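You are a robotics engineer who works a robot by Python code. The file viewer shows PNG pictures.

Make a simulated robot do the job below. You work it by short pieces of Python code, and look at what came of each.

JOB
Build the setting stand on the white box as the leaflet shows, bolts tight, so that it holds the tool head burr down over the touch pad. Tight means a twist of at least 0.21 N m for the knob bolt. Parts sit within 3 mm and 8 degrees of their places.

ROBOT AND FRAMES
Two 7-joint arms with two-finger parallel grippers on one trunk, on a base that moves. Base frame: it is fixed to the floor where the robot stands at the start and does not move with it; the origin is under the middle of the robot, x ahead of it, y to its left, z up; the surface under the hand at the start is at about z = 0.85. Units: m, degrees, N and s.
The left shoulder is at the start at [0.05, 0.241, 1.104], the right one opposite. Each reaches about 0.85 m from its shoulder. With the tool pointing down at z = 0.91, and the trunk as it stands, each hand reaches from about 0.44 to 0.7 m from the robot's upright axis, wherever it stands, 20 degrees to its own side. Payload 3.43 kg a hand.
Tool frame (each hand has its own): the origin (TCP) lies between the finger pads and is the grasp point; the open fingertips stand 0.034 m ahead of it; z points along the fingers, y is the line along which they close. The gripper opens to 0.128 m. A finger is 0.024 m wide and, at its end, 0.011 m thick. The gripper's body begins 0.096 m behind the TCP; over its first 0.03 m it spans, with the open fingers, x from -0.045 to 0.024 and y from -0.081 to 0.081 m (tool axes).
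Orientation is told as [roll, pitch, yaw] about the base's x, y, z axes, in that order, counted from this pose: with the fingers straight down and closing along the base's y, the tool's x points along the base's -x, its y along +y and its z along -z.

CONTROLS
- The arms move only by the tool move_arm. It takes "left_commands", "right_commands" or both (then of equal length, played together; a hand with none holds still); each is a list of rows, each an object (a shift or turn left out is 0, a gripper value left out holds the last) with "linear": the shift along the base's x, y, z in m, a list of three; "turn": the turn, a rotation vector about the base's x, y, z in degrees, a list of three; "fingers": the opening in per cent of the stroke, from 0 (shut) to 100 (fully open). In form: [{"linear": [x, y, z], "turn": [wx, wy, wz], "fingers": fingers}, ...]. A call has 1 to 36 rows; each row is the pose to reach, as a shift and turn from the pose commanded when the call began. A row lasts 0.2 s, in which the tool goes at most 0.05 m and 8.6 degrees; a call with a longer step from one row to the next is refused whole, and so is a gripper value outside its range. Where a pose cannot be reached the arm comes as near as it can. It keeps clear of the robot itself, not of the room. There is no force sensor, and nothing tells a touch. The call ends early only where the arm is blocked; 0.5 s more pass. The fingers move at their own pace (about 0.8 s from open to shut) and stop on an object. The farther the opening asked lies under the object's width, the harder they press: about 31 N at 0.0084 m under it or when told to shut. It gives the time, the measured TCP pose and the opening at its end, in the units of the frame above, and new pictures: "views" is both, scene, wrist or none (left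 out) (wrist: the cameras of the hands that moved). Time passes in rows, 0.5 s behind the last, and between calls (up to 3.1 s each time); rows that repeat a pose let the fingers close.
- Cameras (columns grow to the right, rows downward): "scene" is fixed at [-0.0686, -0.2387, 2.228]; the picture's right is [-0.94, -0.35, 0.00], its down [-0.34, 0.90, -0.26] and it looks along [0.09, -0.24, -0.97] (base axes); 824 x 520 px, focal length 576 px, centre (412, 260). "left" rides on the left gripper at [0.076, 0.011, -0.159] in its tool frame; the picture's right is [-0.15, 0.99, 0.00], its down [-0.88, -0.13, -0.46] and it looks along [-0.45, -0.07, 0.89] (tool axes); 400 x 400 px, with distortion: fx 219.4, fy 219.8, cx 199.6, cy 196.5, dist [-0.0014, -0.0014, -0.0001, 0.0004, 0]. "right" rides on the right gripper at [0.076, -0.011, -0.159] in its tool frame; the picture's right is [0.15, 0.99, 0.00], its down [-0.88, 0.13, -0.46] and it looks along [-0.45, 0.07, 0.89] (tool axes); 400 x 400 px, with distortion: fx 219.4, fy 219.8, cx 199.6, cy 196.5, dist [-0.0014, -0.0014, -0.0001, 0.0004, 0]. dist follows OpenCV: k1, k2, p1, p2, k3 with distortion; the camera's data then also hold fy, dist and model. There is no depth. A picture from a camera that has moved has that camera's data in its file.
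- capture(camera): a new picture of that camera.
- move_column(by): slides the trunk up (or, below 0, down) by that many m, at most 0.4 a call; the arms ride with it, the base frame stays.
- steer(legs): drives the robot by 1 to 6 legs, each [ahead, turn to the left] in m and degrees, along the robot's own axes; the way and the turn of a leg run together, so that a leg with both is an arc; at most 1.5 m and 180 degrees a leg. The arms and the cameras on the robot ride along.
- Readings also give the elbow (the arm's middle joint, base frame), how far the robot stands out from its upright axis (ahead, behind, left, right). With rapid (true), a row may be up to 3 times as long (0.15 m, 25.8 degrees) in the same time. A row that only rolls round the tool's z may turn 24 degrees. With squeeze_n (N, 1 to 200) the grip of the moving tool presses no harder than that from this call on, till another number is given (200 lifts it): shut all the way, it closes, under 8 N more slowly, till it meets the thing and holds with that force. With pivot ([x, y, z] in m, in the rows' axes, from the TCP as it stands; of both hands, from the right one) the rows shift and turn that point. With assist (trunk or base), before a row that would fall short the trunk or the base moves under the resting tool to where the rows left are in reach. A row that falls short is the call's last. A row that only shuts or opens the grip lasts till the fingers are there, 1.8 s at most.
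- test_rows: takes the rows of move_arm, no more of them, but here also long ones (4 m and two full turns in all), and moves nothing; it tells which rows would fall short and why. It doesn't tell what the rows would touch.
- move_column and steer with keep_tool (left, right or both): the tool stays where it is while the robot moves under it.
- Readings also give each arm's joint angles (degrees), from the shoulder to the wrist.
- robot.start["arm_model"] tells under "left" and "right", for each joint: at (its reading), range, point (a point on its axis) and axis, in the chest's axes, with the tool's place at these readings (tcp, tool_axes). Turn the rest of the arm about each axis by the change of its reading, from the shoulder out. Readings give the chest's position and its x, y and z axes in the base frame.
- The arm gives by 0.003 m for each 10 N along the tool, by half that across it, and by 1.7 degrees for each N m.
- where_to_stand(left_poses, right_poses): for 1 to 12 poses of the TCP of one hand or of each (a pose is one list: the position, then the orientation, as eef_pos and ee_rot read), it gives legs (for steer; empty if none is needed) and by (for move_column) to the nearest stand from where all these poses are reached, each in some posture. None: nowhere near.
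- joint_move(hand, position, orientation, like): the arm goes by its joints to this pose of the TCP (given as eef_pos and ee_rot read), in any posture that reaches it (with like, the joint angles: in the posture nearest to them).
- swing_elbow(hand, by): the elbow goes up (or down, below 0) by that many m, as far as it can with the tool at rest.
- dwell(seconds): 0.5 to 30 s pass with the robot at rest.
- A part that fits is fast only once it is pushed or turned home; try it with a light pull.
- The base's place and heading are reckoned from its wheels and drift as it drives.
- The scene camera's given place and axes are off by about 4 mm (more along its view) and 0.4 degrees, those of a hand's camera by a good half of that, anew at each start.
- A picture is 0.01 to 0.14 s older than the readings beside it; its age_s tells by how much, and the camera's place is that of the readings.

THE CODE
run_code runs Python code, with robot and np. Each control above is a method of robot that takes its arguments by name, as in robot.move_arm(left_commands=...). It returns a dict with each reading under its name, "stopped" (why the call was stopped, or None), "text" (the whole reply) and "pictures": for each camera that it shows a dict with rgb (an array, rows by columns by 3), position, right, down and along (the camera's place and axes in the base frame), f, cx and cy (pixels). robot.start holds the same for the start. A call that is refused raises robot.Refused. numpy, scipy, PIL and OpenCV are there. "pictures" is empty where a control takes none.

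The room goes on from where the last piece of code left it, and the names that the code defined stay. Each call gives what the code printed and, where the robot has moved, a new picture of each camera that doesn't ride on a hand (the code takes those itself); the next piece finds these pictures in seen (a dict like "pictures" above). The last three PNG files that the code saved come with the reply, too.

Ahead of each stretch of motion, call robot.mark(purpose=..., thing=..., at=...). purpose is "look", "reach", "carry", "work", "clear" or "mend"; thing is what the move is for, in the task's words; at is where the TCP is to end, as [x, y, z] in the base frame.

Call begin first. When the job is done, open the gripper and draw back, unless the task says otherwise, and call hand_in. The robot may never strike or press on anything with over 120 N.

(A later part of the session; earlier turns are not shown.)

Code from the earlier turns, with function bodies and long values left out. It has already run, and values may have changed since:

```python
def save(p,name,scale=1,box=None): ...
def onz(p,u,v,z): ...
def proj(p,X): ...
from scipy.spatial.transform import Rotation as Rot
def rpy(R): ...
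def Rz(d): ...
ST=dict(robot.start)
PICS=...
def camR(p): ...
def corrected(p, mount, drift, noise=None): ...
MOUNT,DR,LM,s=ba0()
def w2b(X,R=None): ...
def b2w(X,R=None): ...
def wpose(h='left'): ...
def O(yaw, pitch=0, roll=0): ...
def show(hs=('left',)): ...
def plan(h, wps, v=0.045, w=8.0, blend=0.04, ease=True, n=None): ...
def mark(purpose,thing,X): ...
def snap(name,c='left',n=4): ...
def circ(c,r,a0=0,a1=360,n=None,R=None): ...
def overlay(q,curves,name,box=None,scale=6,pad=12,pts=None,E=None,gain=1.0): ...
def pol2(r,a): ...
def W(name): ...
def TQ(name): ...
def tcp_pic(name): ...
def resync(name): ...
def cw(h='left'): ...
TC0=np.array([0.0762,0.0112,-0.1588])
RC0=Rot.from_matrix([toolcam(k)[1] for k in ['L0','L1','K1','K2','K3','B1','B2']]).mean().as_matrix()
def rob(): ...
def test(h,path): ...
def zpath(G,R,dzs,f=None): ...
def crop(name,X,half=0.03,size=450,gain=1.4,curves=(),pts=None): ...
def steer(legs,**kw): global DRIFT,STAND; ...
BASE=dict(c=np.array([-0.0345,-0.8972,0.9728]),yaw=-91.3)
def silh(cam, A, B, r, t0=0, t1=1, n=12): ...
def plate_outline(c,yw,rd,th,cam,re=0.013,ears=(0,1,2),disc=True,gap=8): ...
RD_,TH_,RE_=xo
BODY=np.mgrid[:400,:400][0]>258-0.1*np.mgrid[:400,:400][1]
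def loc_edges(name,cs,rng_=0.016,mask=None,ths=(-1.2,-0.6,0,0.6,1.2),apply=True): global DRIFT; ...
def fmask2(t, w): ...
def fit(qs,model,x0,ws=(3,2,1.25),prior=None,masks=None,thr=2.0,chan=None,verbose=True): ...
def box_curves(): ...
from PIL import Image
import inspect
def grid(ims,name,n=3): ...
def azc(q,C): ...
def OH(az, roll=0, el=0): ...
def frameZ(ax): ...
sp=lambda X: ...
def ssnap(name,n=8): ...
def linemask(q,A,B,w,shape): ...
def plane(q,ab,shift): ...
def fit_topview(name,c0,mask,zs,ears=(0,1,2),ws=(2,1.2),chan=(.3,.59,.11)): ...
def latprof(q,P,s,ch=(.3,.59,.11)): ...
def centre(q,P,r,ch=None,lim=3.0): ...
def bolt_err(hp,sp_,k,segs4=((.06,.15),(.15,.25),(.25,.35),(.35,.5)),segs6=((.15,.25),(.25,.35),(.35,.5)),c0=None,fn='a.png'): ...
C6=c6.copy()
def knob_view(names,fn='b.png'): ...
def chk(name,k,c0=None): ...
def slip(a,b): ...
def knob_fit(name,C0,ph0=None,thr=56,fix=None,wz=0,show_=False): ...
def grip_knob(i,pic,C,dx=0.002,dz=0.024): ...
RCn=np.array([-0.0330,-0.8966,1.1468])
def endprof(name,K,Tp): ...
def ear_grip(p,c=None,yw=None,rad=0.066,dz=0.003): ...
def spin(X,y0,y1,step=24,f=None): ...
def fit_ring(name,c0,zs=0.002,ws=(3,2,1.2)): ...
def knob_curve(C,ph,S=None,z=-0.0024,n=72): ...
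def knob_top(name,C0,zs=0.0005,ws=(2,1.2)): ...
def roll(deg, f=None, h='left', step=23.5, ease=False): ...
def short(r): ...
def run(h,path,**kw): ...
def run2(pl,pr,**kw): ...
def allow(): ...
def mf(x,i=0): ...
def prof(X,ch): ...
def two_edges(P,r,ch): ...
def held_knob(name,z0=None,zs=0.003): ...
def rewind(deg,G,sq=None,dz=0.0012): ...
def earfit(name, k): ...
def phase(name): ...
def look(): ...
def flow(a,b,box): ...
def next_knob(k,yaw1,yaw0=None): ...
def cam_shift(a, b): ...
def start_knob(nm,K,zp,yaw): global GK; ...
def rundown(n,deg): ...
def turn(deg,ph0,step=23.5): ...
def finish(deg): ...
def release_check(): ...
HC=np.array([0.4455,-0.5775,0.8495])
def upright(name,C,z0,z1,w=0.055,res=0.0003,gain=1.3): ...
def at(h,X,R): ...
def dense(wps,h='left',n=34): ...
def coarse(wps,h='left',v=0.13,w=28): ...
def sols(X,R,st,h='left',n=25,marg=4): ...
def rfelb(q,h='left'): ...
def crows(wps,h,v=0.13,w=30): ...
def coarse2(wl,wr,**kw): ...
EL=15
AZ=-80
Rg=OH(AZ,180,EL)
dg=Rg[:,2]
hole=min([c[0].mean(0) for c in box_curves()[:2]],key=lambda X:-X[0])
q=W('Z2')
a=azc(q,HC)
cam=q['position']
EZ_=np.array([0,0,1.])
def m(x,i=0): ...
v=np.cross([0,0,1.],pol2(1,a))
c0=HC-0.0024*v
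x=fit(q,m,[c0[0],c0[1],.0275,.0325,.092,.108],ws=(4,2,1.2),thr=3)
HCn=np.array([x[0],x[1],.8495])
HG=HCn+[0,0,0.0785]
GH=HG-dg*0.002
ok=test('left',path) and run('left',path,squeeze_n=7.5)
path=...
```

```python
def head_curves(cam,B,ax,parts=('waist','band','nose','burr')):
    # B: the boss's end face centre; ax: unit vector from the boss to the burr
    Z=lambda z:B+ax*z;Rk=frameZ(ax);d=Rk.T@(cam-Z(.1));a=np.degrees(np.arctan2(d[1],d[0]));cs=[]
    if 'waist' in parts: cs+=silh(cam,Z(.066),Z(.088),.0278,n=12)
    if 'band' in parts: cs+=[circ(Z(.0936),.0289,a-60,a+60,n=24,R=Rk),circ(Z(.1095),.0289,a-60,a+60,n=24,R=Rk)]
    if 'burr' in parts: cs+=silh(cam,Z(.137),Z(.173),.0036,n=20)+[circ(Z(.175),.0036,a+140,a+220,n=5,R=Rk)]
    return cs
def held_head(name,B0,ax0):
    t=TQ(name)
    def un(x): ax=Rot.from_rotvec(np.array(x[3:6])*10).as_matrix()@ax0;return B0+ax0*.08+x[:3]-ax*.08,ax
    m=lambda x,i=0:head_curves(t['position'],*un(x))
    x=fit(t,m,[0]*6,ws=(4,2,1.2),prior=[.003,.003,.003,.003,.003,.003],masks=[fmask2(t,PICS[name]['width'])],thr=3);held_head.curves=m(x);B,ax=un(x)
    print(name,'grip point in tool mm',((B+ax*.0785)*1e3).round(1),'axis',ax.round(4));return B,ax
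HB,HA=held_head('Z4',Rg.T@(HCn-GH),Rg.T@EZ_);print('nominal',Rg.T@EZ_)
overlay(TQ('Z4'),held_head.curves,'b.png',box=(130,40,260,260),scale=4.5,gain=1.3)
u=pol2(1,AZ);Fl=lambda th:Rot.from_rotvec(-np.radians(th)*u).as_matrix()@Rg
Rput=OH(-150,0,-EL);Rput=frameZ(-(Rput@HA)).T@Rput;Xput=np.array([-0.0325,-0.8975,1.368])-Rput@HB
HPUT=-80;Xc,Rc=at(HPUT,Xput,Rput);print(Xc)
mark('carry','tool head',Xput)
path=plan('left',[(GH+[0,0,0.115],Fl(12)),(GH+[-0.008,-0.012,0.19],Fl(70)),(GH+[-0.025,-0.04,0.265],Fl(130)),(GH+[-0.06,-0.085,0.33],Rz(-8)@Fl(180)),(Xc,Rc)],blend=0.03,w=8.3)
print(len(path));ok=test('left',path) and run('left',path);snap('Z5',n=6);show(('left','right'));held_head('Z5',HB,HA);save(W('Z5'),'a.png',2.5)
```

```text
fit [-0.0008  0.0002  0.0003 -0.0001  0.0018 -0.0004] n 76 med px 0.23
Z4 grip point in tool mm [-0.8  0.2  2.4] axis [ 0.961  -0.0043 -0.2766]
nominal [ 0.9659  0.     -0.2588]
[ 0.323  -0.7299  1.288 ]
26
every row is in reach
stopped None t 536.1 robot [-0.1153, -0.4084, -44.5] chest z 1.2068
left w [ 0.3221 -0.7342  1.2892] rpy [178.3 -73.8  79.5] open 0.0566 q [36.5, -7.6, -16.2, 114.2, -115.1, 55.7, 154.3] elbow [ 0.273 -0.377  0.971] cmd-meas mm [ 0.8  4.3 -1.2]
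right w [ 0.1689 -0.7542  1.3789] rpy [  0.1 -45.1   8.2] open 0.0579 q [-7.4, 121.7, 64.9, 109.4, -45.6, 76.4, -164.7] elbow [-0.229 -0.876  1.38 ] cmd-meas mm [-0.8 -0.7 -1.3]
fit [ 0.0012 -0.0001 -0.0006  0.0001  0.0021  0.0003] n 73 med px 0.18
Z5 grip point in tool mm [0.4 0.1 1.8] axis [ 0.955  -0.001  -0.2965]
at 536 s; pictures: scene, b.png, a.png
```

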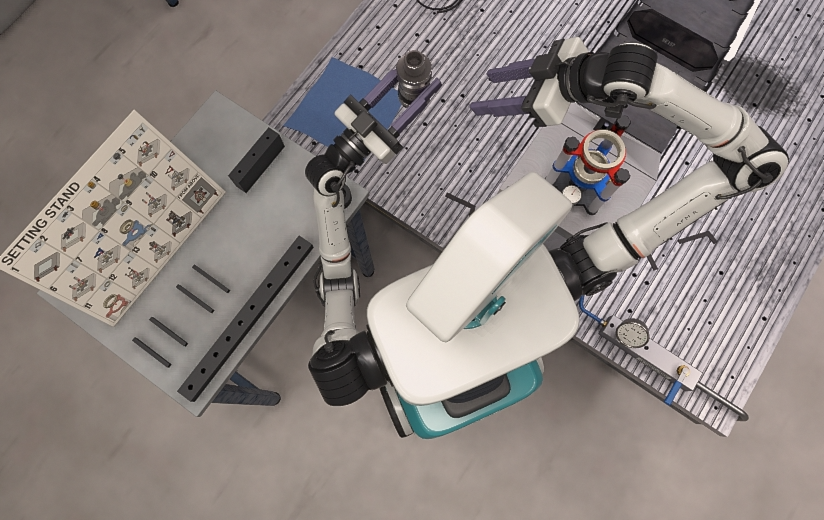

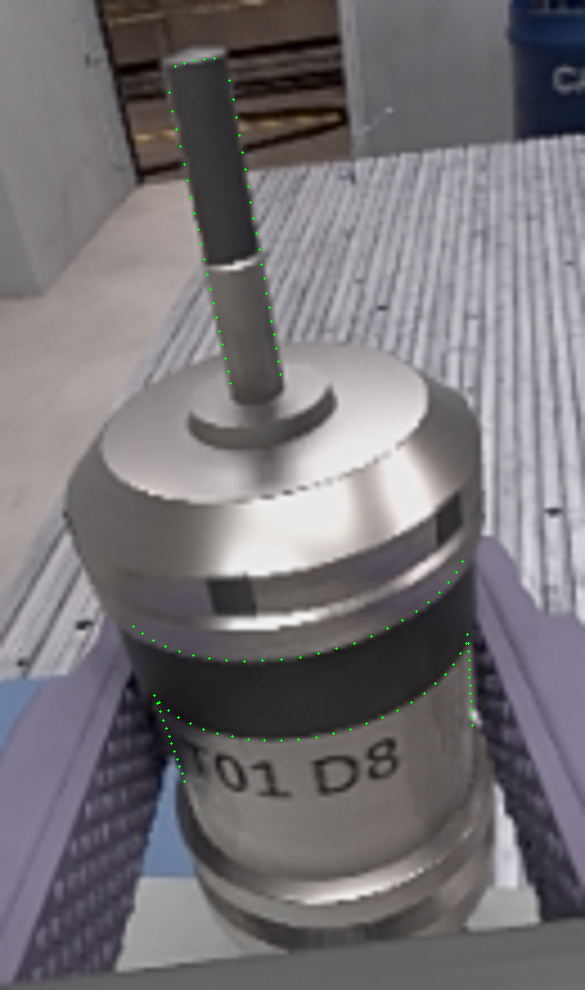

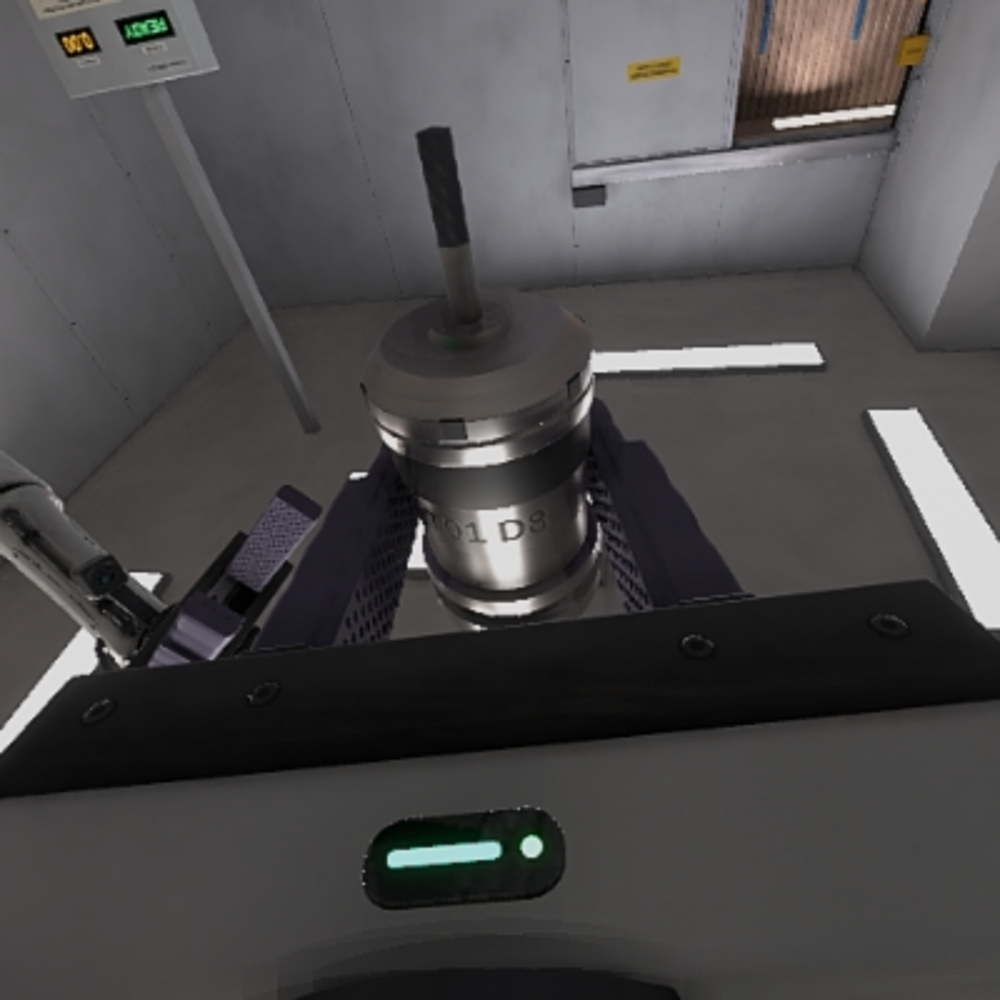

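```python
HB,HA=held_head('Z5',HB,HA)
steer([[0,float(HPUT-rob()[2])/1.01]]);snap('Z6',n=6);snap('Z6r','right',n=12);ssnap('S10');show(('left','right'))
p,R=tcp_pic('Z6');Bw,Aw=p+R@HB,R@HA;print('boss',Bw,'axis',Aw)
qr=W('Z6r');overlay(qr,head_curves(qr['position'],Bw,Aw)+[circ(Bw,.018,n=30),circ(RCn+[0,0,.0105],.042,n=60)],'a.png',box=(0,0,400,400),scale=2.5,gain=1.2)
crop('S10',Bw-[0,0,.1],0.16,900,1.2).save('b.png')
```

```text
fit [ 0.0012 -0.0001 -0.0006  0.0001  0.0021  0.0003] n 73 med px 0.18
Z5 grip point in tool mm [0.4 0.1 1.8] axis [ 0.955  -0.001  -0.2965]
taken [ -0.036  -0.415 -79.257] t 538.8
stopped None t 538.8 robot [-0.1103, -0.4077, -90.4] chest z 1.2058
left w [-0.0313 -0.8963  1.2895] rpy [178.5 -74.   31.6] open 0.0566 q [36.5, -7.6, -16.2, 114.1, -115.1, 55.6, 154.2] elbow [ 0.196 -0.621  0.971] cmd-meas mm [0. 0. 0.]
right w [-0.15   -0.7947  1.3774] rpy [ -0.1 -45.  -39.3] open 0.0579 q [-7.3, 121.6, 64.9, 109.5, -45.6, 76.3, -164.6] elbow [-0.511 -0.586  1.381] cmd-meas mm [0. 0. 0.]
boss [-0.0332 -0.8958  1.3664] axis [ 0.02    0.0046 -0.9998]
at 539 s; pictures: scene, a.png, b.png
```

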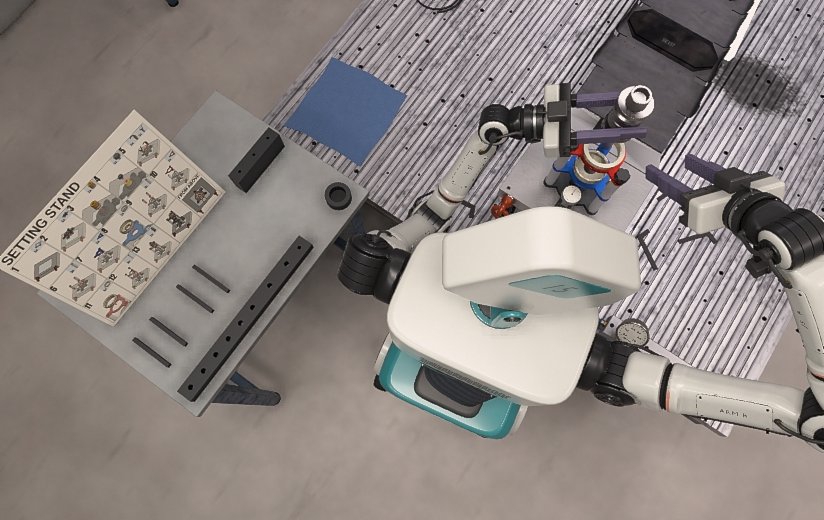

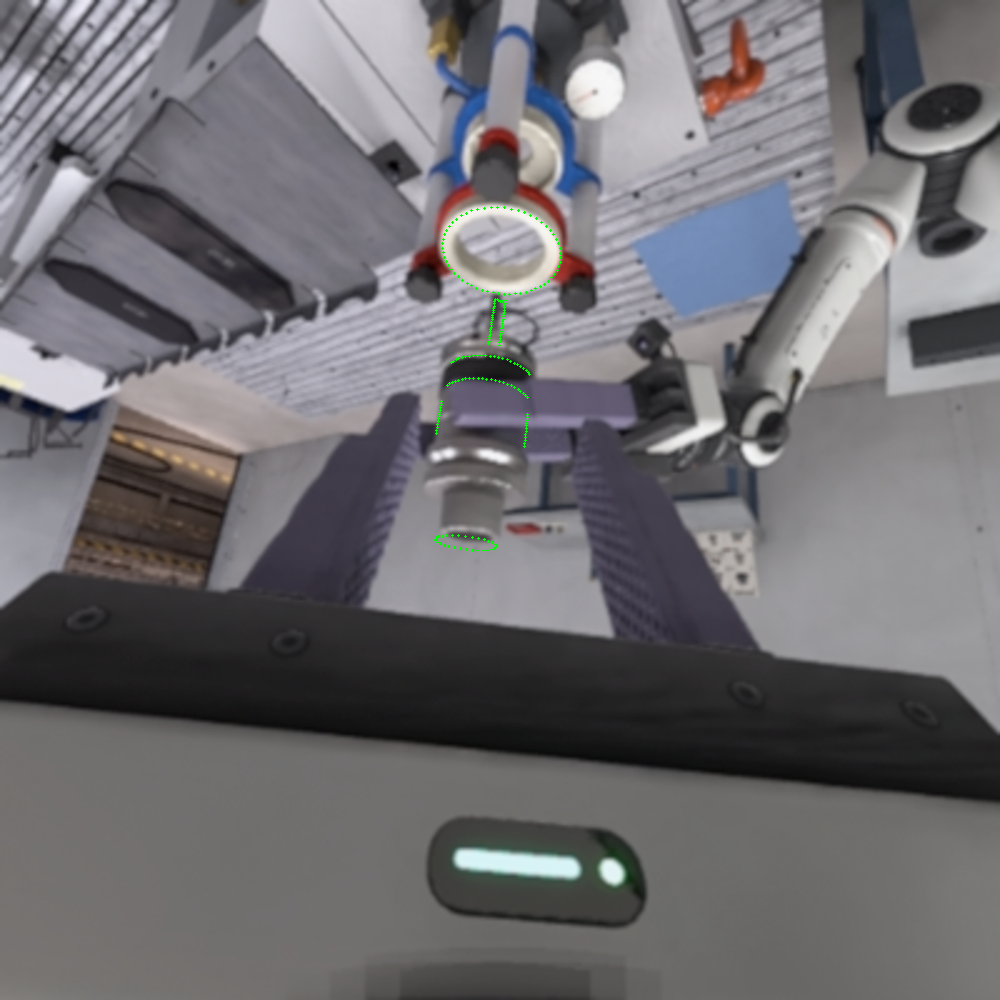

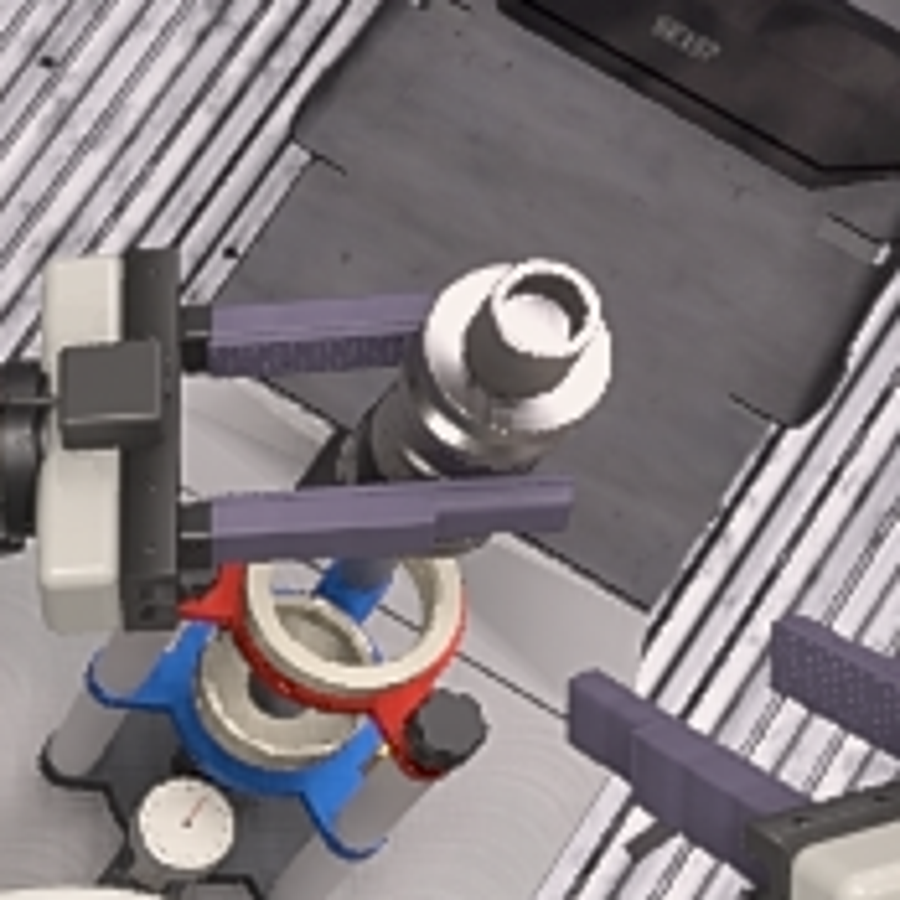

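```python
MOUNT['right']=MOUNT['right']+np.array([-0.0023,0.0021,0,0,0,0])
def rtcp(name): return b2w(*PICS[name]['tcp'])
qr=W('Z6r');pT,RT=rtcp('Z6r');w=PICS['Z6r']['width'];tips=np.array([pT+RT@[0.011,s*(w/2+.001),0.034] for s in (-1,1)])
cR=fit(qr,lambda x,i=0:[circ(np.array(x)+[0,0,.0105],.0419,azc(qr,RCn)+60,azc(qr,RCn)+300,n=70)],RCn,ws=(3,2,1.5),prior=[1,1,.001],thr=4);print('ring by right cam',cR)
def boss_curves(cam,B,ax,rb,z0,z1):
    Z=lambda z:B+ax*z;Rk=frameZ(-ax);d=Rk.T@(cam-B);a=np.degrees(np.arctan2(d[1],d[0]))
    return silh(cam,Z(.007),Z(.024),rb,n=12)+[circ(Z(z0),rb,a+110,a+250,n=16,R=Rk),circ(Z(z1),rb,a-50,a+50,n=12,R=Rk),circ(Z(.0936),.0289,a-50,a+50,n=16,R=Rk),circ(Z(.1095),.0289,a-50,a+50,n=16,R=Rk)]+silh(cam,Z(.15),Z(.172),.0036,n=10)
m=lambda x,i=0:boss_curves(qr['position'],Bw+x[:3],Aw,x[3],x[4],x[5])
x=fit(qr,m,[0,0,0,.0175,.003,.030],ws=(3,2,1.5),prior=[.003,.003,.003,1,1,1],thr=2)
overlay(qr,m(x),'a.png',box=(150,105,250,235),scale=8,gain=1.4,pts=tips)
q=W('S10');cS,yS=fit_topview('S10',C6,linemask(q,Bw+[0,0,-.13],Bw,34,(520,824))|linemask(q,p-R[:,2]*.1+R[:,1]*.035,p+R[:,2]*.03+R[:,1]*.035,22,(520,824))|linemask(q,p-R[:,2]*.1-R[:,1]*.035,p+R[:,2]*.03-R[:,1]*.035,22,(520,824)),0.0002,ears=());print(cS,C6)
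```

```text
fit [-0.0353 -0.8994  1.1488] n 66 med px 0.37
ring by right cam [-0.0353 -0.8994  1.1488]
fit [-0.0001 -0.0007  0.002   0.0181  0.0057  0.0322] n 82 med px 0.25
fit [-0.0335 -0.8962  1.1455 -0.0912] n 26 med px 0.07
[-0.0335 -0.8962  1.1455] [-0.0332 -0.8969  1.1455]
at 539 s; pictures: a.png
```

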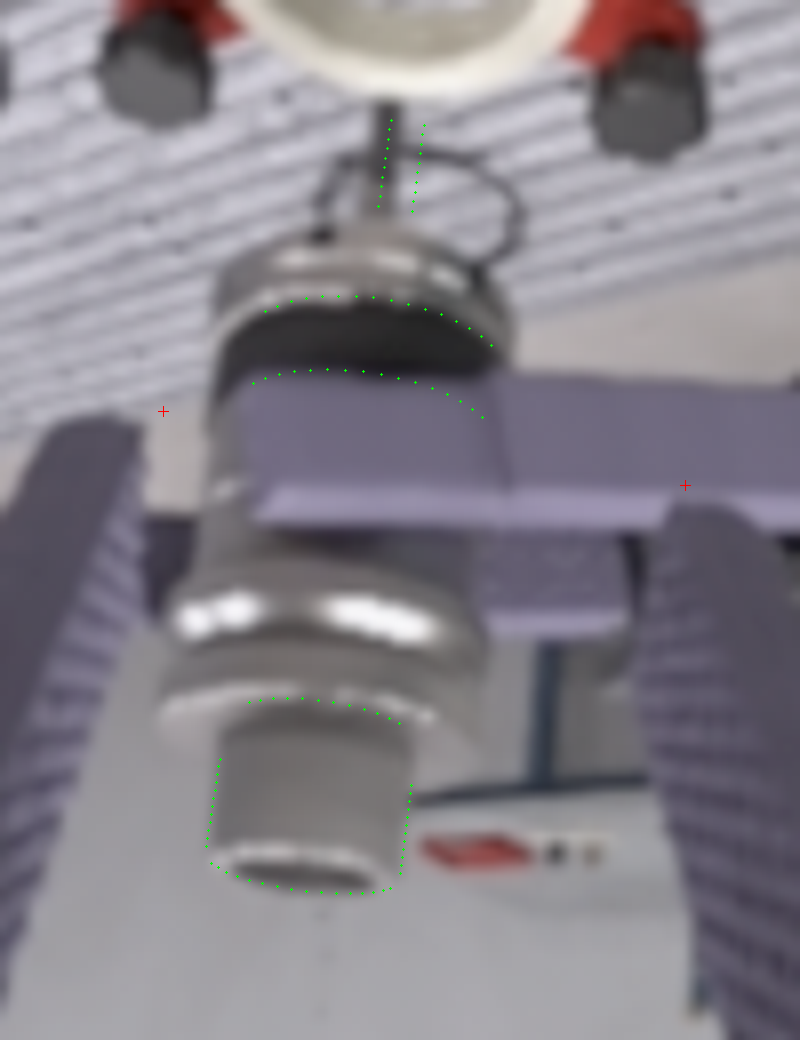

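```python
MOUNT['right']=MOUNT['right']-np.array([-0.0023,0.0021,0,0,0,0]);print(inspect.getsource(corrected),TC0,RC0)
Mm=np.diag([1.,-1,1]);RC0r=Mm@RC0@np.diag([-1.,1,1]);TC0r=Mm@TC0
def TQr(name):
    m=MOUNT['right'];q=dict(PICS[name]['p']);R=RC0r@Rot.from_rotvec(m[3:]).as_matrix();q.update(position=TC0r+RC0r@m[:3],right=R[:,0],down=R[:,1],along=R[:,2]);return q
def rtcp(name):
    q=W(name);t=TQr(name);R=camR(q)@camR(t).T;return q['position']-R@t['position'],R
for k in ('T2r','T3r','T4r','Z6r'):
    a_,b_=rtcp(k),b2w(*PICS[k]['tcp']) if k=='Z6r' else rtcp(k);w=PICS[k]['width'];uv=proj(TQr(k),[[0.011,s*(w/2+.001),0.034] for s in (-1,1)]);print(k,a_[0],rpy(a_[1]).round(1),b_[0],uv.round(1).tolist(),uv.mean(0))
tL=TQ('Z2');w=PICS['Z2']['width'];print('left',proj(tL,[[0.011,s*(w/2+.001),0.034] for s in (-1,1)]),'seen',np.array([[374,430],[619,396]])/2.5)
```

```text
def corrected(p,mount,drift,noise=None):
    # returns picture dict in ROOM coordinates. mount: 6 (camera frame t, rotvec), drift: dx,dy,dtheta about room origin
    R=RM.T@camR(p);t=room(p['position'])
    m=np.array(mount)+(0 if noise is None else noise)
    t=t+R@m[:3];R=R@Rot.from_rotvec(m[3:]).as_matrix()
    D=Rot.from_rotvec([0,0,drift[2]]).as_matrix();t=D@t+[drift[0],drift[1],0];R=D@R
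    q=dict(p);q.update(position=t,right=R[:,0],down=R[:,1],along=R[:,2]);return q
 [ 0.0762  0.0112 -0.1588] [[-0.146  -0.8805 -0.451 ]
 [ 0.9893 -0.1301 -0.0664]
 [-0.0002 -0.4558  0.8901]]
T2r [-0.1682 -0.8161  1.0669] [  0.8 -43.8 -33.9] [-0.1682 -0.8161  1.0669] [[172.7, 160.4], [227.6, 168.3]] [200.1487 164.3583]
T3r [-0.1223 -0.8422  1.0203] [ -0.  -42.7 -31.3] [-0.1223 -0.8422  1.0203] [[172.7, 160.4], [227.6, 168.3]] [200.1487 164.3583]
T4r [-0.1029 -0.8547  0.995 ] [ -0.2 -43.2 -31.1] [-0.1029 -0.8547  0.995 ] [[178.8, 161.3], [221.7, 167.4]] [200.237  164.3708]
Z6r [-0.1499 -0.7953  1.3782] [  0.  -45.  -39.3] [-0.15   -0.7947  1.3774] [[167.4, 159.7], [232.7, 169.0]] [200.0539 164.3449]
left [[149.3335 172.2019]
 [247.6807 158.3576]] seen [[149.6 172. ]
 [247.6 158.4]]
at 539 s; pictures: none, as the robot has not moved
```

```python
MOUNT['right']=MOUNT['right']+np.array([-0.0004,0.0012,0,0,0,0])
def boss_curves(cam,B,ax,rb=.0178,z0=.0045,z1=.031,burr=True,band=(.0936,.1095)):
    Z=lambda z:B+ax*z;Rk=frameZ(-ax);d=Rk.T@(cam-B);a=np.degrees(np.arctan2(d[1],d[0]))
    cs=silh(cam,Z(.009),Z(.022),rb,n=12)+[circ(Z(z0),rb,a+110,a+250,n=16,R=Rk)]+[circ(Z(z),.0289,a-50,a+50,n=16,R=Rk) for z in band]+silh(cam,Z(.116),Z(.121),.0315,n=5)+silh(cam,Z(.034),Z(.05),.0315,n=8)
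    return cs+(silh(cam,Z(.152),Z(.170),.0036,n=12) if burr else [])
def head_r(name,B0,A0,mask=None,pr=.003,tilt=.002,**kw):
    q=W(name);mk=fmask2(TQr(name),PICS[name]['width']) if mask is None else mask
    def un(x): ax=Rot.from_rotvec([x[3]*10,x[4]*10,0]).as_matrix()@A0;return B0+A0*.07+x[:3]-ax*.07,ax
    m=lambda x,i=0:boss_curves(q['position'],*un(x),**kw)
    x=fit(q,m,[0]*5,ws=(4,2,1.5),prior=[pr,pr,pr,tilt,tilt],thr=2,masks=[mk&~BODY]);head_r.curves=m(x);B,A=un(x);print(name,'boss',B.round(4),'axis',A.round(4),'tip',(B+A*.175).round(4));return B,A
def ring_r(name,c0,mask=None,zs=.001):
    q=W(name);a=azc(q,c0);m=lambda x,i=0:[circ(np.array(x)+[0,0,.0105],.0419,a+60,a+300,n=70),circ(np.array(x)+[0,0,.0105],.0419,a-60,a+60,n=30)]
    x=fit(q,m,c0,ws=(3,2,1.5),prior=[1,1,zs],thr=4,masks=None if mask is None else [mask],chan=(0,.5,.5));ring_r.curves=m(x);return x
Br,Ar=head_r('Z6r',Bw,Aw,band=(.1095,));cR=ring_r('Z6r',RCn);print('left says',Bw,Aw,'ring',cR)
overlay(W('Z6r'),head_r.curves+ring_r.curves,'a.png',box=(150,65,250,235),scale=7,gain=1.4)
```

```text
fit [ 0.0012 -0.0017 -0.0005 -0.002   0.0016] n 99 med px 0.18
Z6r boss [-0.0309 -0.8961  1.3659] axis [ 0.0043 -0.0153 -0.9999] tip [-0.0302 -0.8988  1.1909]
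fit [-0.0368 -0.8957  1.1497] n 94 med px 0.2
left says [-0.0332 -0.8958  1.3664] [ 0.02    0.0046 -0.9998] ring [-0.0368 -0.8957  1.1497]
at 539 s; pictures: a.png
```

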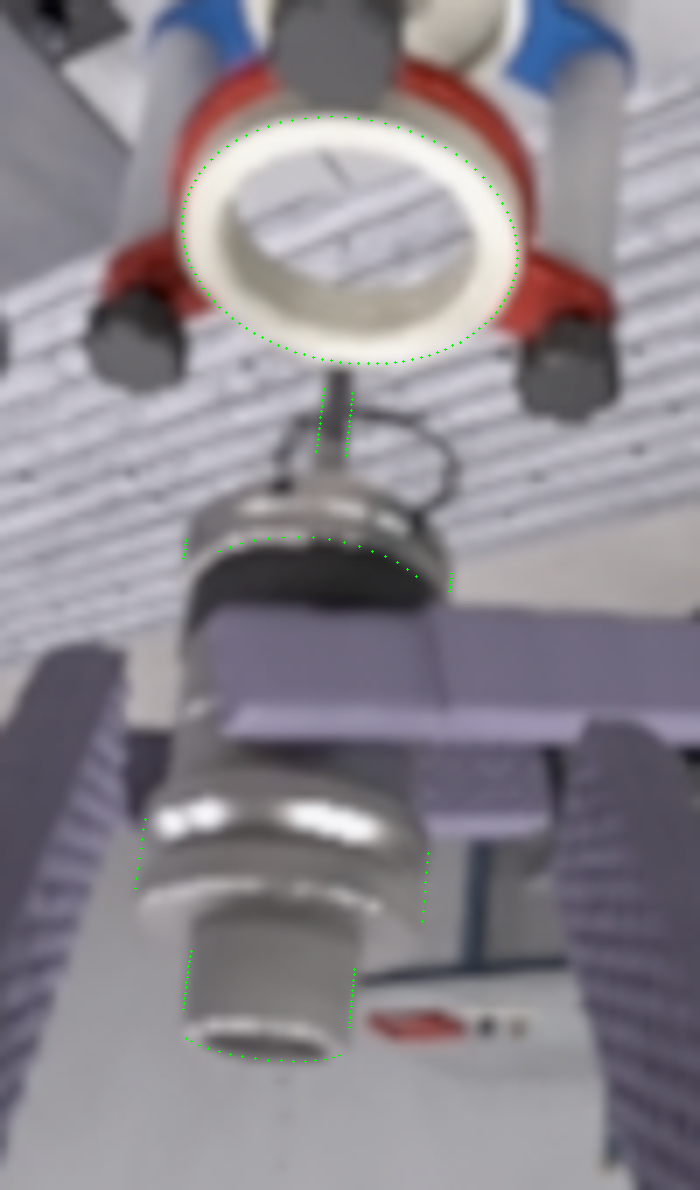

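```python
import inspect
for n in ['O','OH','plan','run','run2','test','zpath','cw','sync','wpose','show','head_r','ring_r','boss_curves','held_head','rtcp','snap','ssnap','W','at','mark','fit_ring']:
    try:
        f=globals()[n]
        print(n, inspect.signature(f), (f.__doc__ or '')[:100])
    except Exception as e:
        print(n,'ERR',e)
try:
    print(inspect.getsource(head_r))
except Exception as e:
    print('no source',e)
show(('left','right'))
```

```text
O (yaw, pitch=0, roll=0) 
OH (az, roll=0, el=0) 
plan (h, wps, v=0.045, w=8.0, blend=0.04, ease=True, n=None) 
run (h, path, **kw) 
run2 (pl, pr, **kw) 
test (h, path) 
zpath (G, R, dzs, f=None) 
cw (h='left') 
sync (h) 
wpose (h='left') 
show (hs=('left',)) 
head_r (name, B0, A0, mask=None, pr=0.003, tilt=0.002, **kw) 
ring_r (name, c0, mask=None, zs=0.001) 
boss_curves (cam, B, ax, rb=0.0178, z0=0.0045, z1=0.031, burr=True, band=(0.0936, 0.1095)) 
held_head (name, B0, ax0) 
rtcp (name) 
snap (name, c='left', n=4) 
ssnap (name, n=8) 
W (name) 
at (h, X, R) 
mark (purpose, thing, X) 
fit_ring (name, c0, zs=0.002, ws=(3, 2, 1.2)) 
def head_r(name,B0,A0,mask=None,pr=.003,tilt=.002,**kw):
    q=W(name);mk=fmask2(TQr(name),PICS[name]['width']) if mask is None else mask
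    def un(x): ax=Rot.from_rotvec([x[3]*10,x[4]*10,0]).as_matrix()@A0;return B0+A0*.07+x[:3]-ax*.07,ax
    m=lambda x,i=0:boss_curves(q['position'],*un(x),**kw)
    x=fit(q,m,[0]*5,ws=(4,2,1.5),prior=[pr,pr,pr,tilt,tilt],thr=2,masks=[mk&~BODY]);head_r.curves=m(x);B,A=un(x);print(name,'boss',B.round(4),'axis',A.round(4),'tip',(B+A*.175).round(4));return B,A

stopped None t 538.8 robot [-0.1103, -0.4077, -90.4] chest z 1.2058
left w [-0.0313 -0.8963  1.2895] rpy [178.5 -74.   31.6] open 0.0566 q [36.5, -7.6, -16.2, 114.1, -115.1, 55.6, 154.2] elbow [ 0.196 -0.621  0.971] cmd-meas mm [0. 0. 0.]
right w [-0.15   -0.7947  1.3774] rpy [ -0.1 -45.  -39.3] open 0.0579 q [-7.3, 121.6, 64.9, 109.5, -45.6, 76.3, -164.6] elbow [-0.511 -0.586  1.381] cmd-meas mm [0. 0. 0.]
at 539 s; pictures: none, as the robot has not moved
```

```python
snap('Y0r','right',n=6);snap('Y0l','left',n=6);ssnap('Y0s',n=8)
save(PICS['Y0r']['p'],'a.png',2.2);save(PICS['Y0l']['p'],'b.png',2.2)
q=W('Y0s');u,v=proj(q,[-0.0325,-0.8975,1.25])[0];print(u,v)
save(PICS['Y0s']['p'],'c.png',4,box=(int(u)-130,int(v)-110,int(u)+130,int(v)+110))
print(rtcp('Y0r'),cw('right'),wpose('right'))
print(Br,Ar,Bw,Aw,cR,RCn,HB,HA)
```

```text
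620.7503578159972 125.82385615821565
(array([-0.1499, -0.7953,  1.3782]), array([[-0.5476,  0.6331,  0.5471],
       [ 0.4481,  0.7741, -0.4472],
       [-0.7066,  0.0003, -0.7076]])) (array([-0.15  , -0.7947,  1.3774]), array([[-0.5475,  0.6338,  0.5464],
       [ 0.4475,  0.7735, -0.4488],
       [-0.7071, -0.0012, -0.7071]])) (array([-0.15  , -0.7947,  1.3774]), array([[-0.5475,  0.6338,  0.5464],
       [ 0.4475,  0.7735, -0.4488],
       [-0.7071, -0.0012, -0.7071]]))
[-0.0309 -0.8961  1.3659] [ 0.0043 -0.0153 -0.9999] [-0.0332 -0.8958  1.3664] [ 0.02    0.0046 -0.9998] [-0.0368 -0.8957  1.1497] [-0.033  -0.8966  1.1468] [-0.0746  0.0002  0.025 ] [ 0.955  -0.001  -0.2965]
at 539 s; pictures: a.png, b.png, c.png
```

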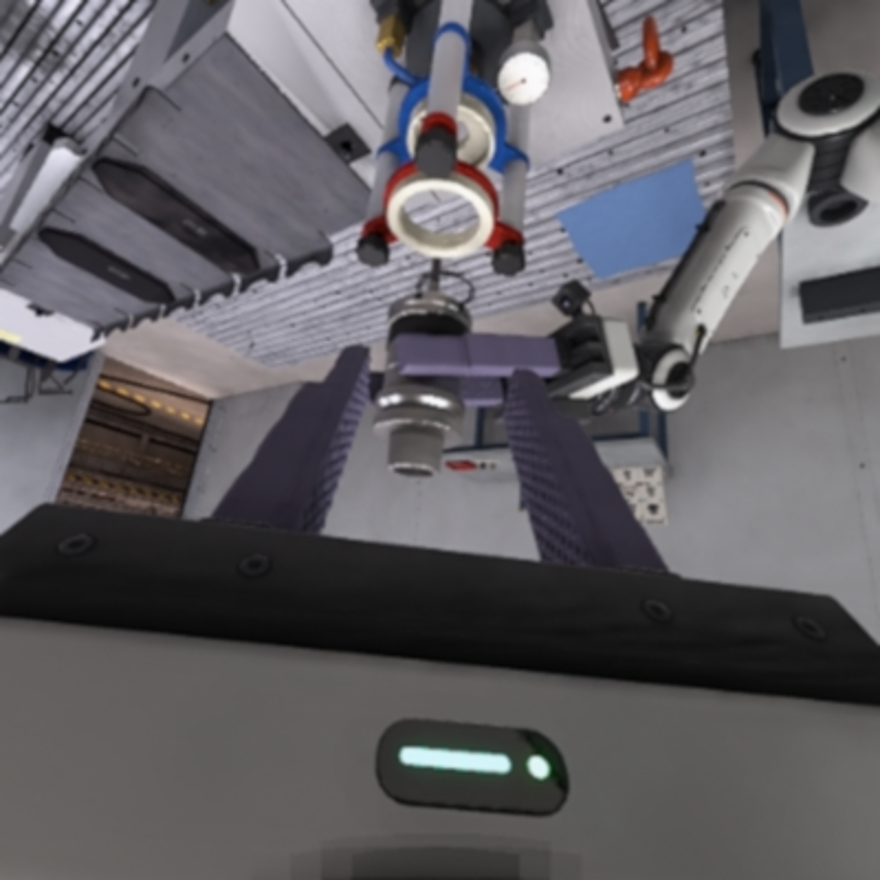

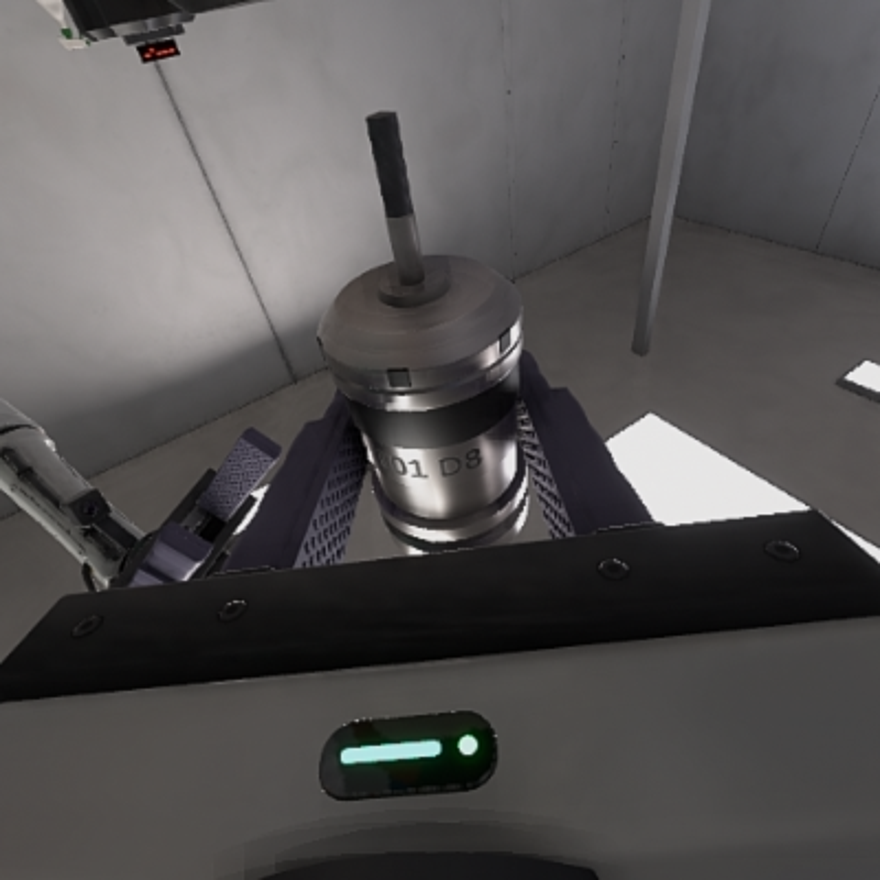

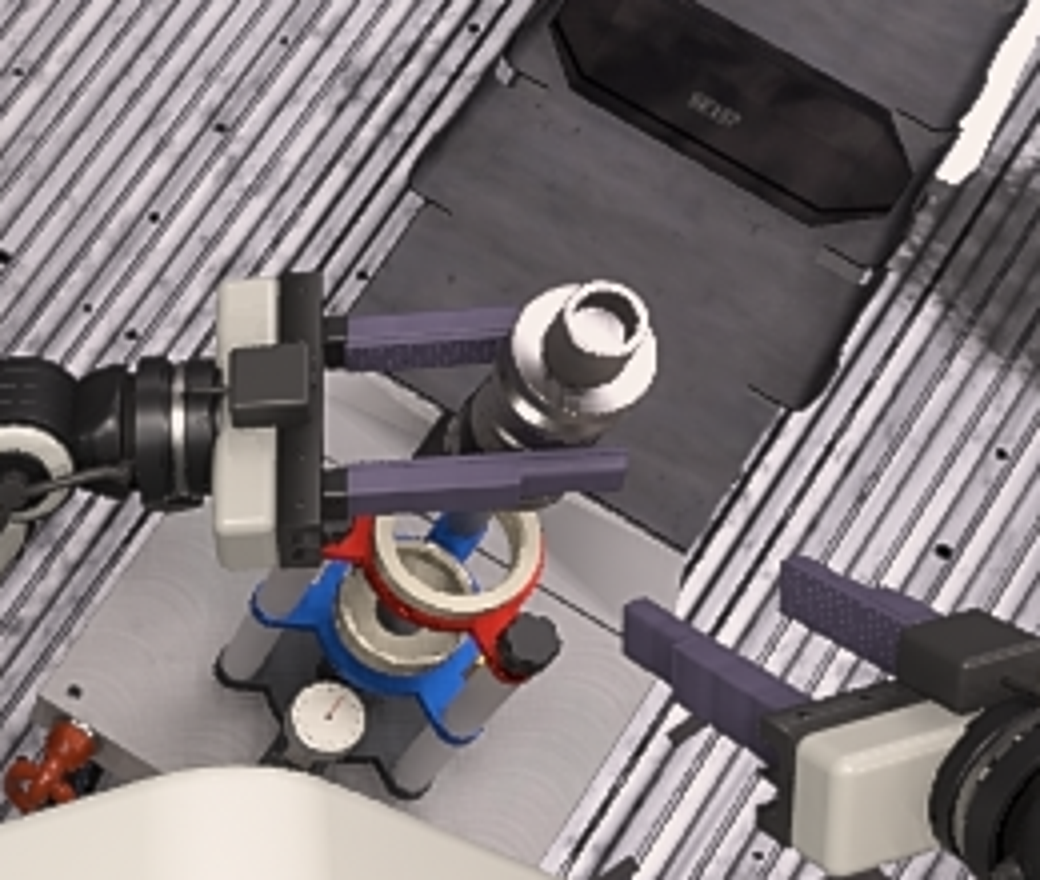

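```python
Br,Ar=head_r('Y0r',Br,Ar)
e50=np.array([np.cos(np.radians(50)),np.sin(np.radians(50)),0]);e140=np.array([np.cos(np.radians(140)),np.sin(np.radians(140)),0])
RG=O(-40,45)
def grip_pose(B,A,up=0.003,bey=0.002):
    P=B+A*(0.031-up)-e140*bey
    return P-RG@np.array([0.012,0,0.035])
Gb=grip_pose(Br,Ar);print(Gb)
PRE=Gb+e140*0.04+[0,0,0.008]
p=plan('right',[(PRE,RG,45)],v=0.04)
ok=test('right',p+plan('right',[(Gb,RG,45)])[-1:])
if ok:
    mark('reach','tool head (boss, for the handover)',Gb)
    print(run('right',p));show(('left','right'))
    snap('Y1r','right',n=6);B1,A1=head_r('Y1r',Br,Ar)
    overlay(W('Y1r'),head_r.curves,'a.png',scale=5,pad=40,gain=1.3)
    save(PICS['Y1r']['p'],'b.png',2.2)
    print(rtcp('Y1r')[0],cw('right')[0])
```

```text
fit [ 0.0009 -0.0006 -0.0002  0.0002  0.0003] n 114 med px 0.21
Y0r boss [-0.0298 -0.8969  1.3657] axis [ 0.0016 -0.0137 -0.9999] tip [-0.0295 -0.8993  1.1907]
[-0.0407 -0.8881  1.3709]
every row is in reach
True
stopped None t 540.6 robot [-0.1103, -0.4077, -90.4] chest z 1.2059
left w [-0.0328 -0.8964  1.2884] rpy [178.4 -74.   31.6] open 0.0566 q [36.5, -7.6, -16.2, 114.0, -114.9, 55.6, 154.1] elbow [ 0.196 -0.621  0.971] cmd-meas mm [1.5 0.1 1.1]
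right w [-0.0707 -0.8615  1.3783] rpy [  0.2 -45.  -39.9] open 0.0579 q [-20.1, 136.4, 67.4, 99.0, -49.1, 67.2, -164.1] elbow [-0.449 -0.634  1.428] cmd-meas mm [-0.7 -0.9  0.6]
fit [-0.0028  0.0012 -0.0012 -0.0009 -0.0005] n 101 med px 0.3
Y1r boss [-0.033  -0.895   1.3645] axis [ 0.0071 -0.0232 -0.9997] tip [-0.0318 -0.8991  1.1895]
[-0.0722 -0.8621  1.38  ] [-0.0713 -0.8624  1.3789]
at 541 s; pictures: scene, a.png, b.png
```

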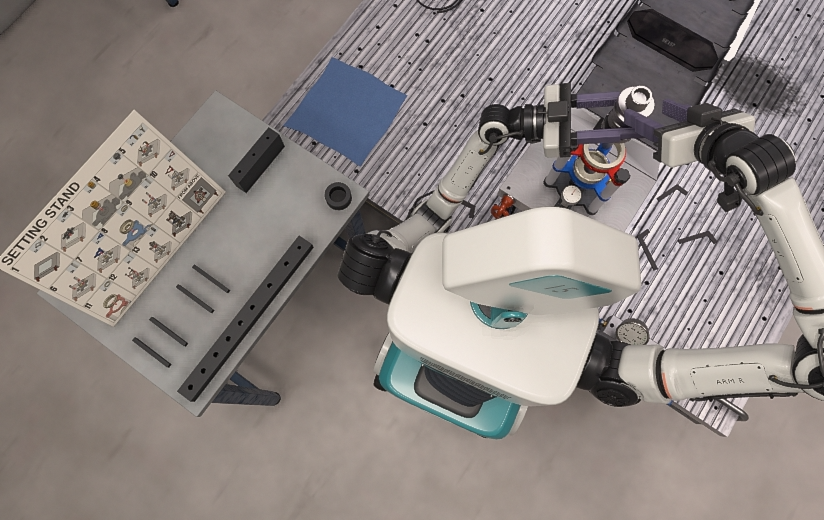

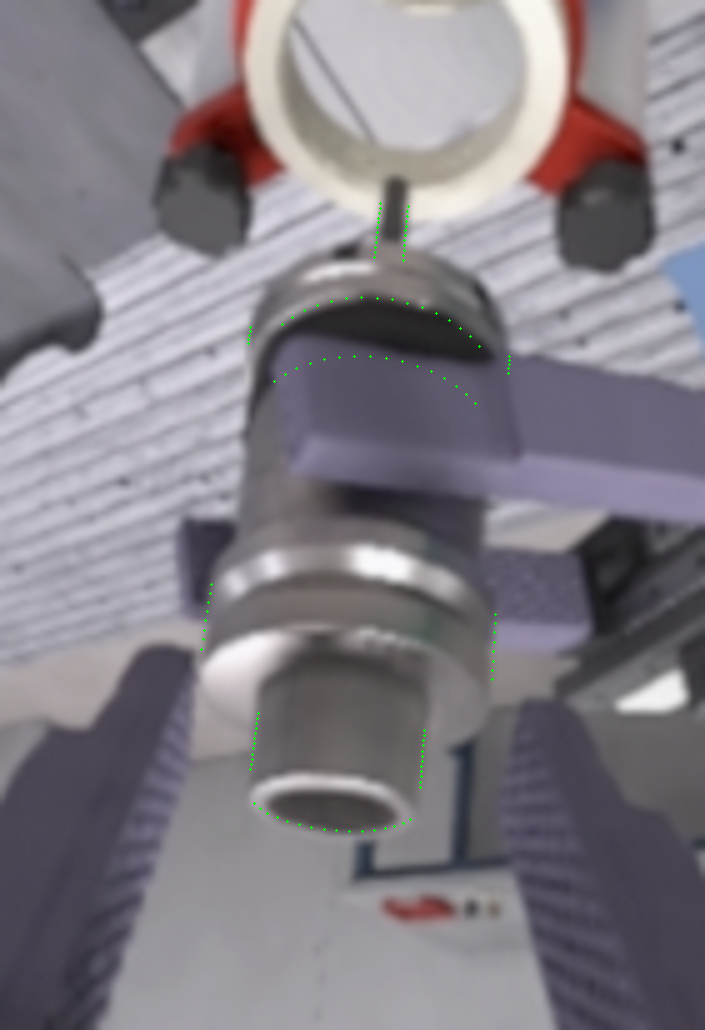

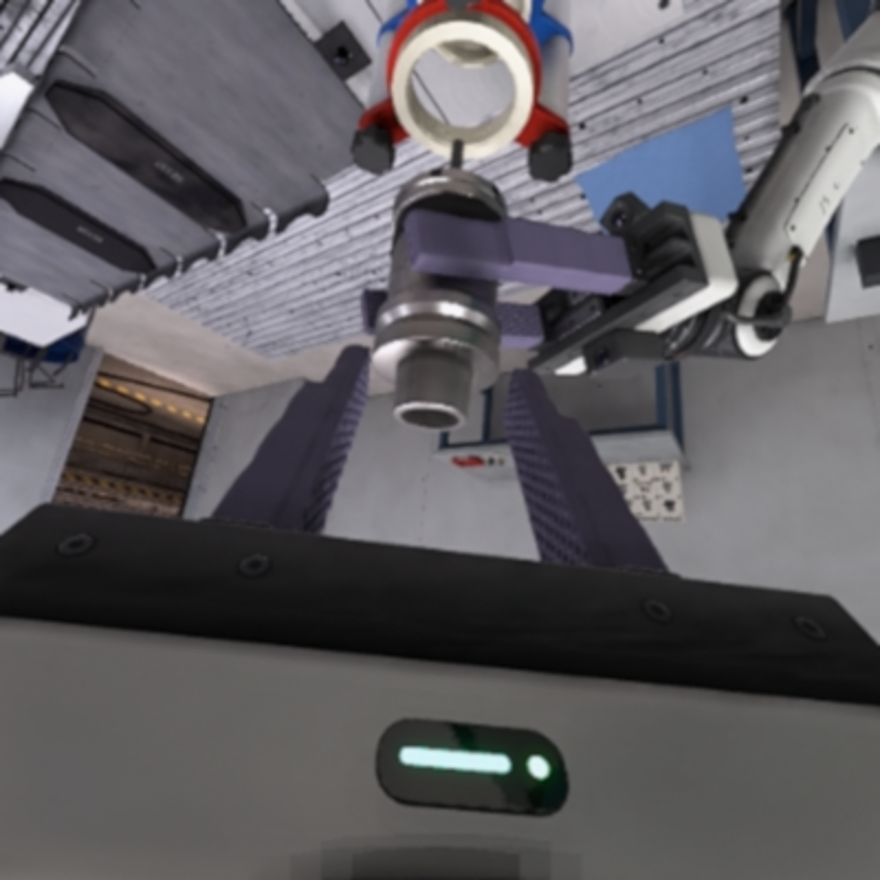

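```python
q=W('Y1r');Rk=frameZ(-A1)
cs=[circ(B1+A1*z,r,n=60,R=Rk) for z,r in [(0.031,.0315),(0.031,.0178),(0.0045,.0178)]]
im=crop('Y1r',B1+A1*0.025,half=0.05,size=900,gain=1.2,curves=cs);im.save('a.png')
T,Rt=rtcp('Y1r')
for z in (0.0045,0.018,0.031): print(z,((Rt.T@(B1+A1*z-T))*1e3).round(1))
print('axis in tool',Rt.T@A1)
print('off cmd - rtcp',cw('right')[0]-T)
G=grip_pose(B1,A1);print(G,Gb,(G-Gb)@e50,(G-Gb)@e140)
```

```text
0.0045 [-22.2  -0.3  50.4]
0.018 [-12.9  -0.5  60.2]
0.031 [-3.9 -0.7 69.6]
axis in tool [ 0.6906 -0.0133  0.7231]
off cmd - rtcp [ 0.0009 -0.0003 -0.0012]
[-0.0437 -0.8865  1.3697] [-0.0407 -0.8881  1.3709] -0.0007164241672490716 0.0033559372404091325
at 541 s; pictures: a.png
```

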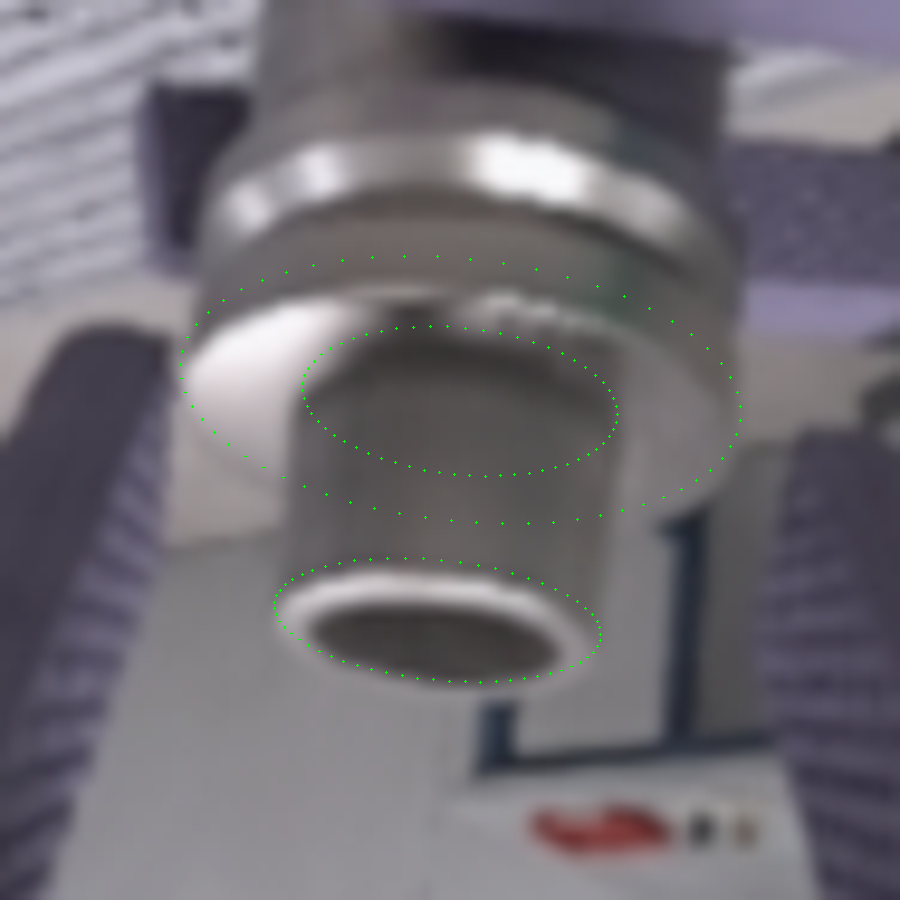

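```python
G=grip_pose(B1,A1,up=0.0045,bey=0.002)
off=cw('right')[0]-T
Gc=G+off;print(Gc)
mark('reach','tool head (boss, for the handover)',Gc)
p=plan('right',[(Gc,RG,45)],v=0.02)
print(len(p),run('right',p));show(('left','right'))
snap('Y2r','right',n=6);B2,A2=head_r('Y2r',B1,A1)
q=W('Y2r');Rk=frameZ(-A2)
cs=[circ(B2+A2*z,r,n=60,R=Rk) for z,r in [(0.029,.0315),(0.0035,.0178)]]
crop('Y2r',B2+A2*0.025,half=0.06,size=900,gain=1.2,curves=cs).save('a.png')
save(PICS['Y2r']['p'],'b.png',2.2)
T,Rt=rtcp('Y2r')
for z in (0.0045,0.018,0.0265,0.029): print(z,((Rt.T@(B2+A2*z-T))*1e3).round(1))
```

```text
[-0.0429 -0.8867  1.37  ]
4 True
stopped None t 541.8 robot [-0.1103, -0.4077, -90.4] chest z 1.2058
left w [-0.033  -0.8964  1.2885] rpy [178.4 -74.   31.6] open 0.0566 q [36.5, -7.6, -16.1, 114.0, -115.0, 55.6, 154.1] elbow [ 0.196 -0.621  0.971] cmd-meas mm [1.7 0.1 1. ]
right w [-0.0432 -0.8863  1.3709] rpy [  0.2 -44.8 -39.9] open 0.0579 q [-26.2, 140.6, 70.2, 95.5, -52.4, 65.4, -163.1] elbow [-0.425 -0.657  1.43 ] cmd-meas mm [ 0.3 -0.4 -0.9]
fit [ 0.0001  0.0018  0.0007 -0.0009 -0.0016] n 93 med px 0.29
Y2r boss [-0.034  -0.8926  1.3651] axis [ 0.0231 -0.032  -0.9992] tip [-0.0299 -0.8982  1.1903]
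0.0045 [-0.9  0.4 15.7]
0.018 [ 8.2  0.3 25.6]
0.0265 [14.   0.2 31.8]
0.029 [15.7  0.1 33.7]
at 542 s; pictures: scene, a.png, b.png
```

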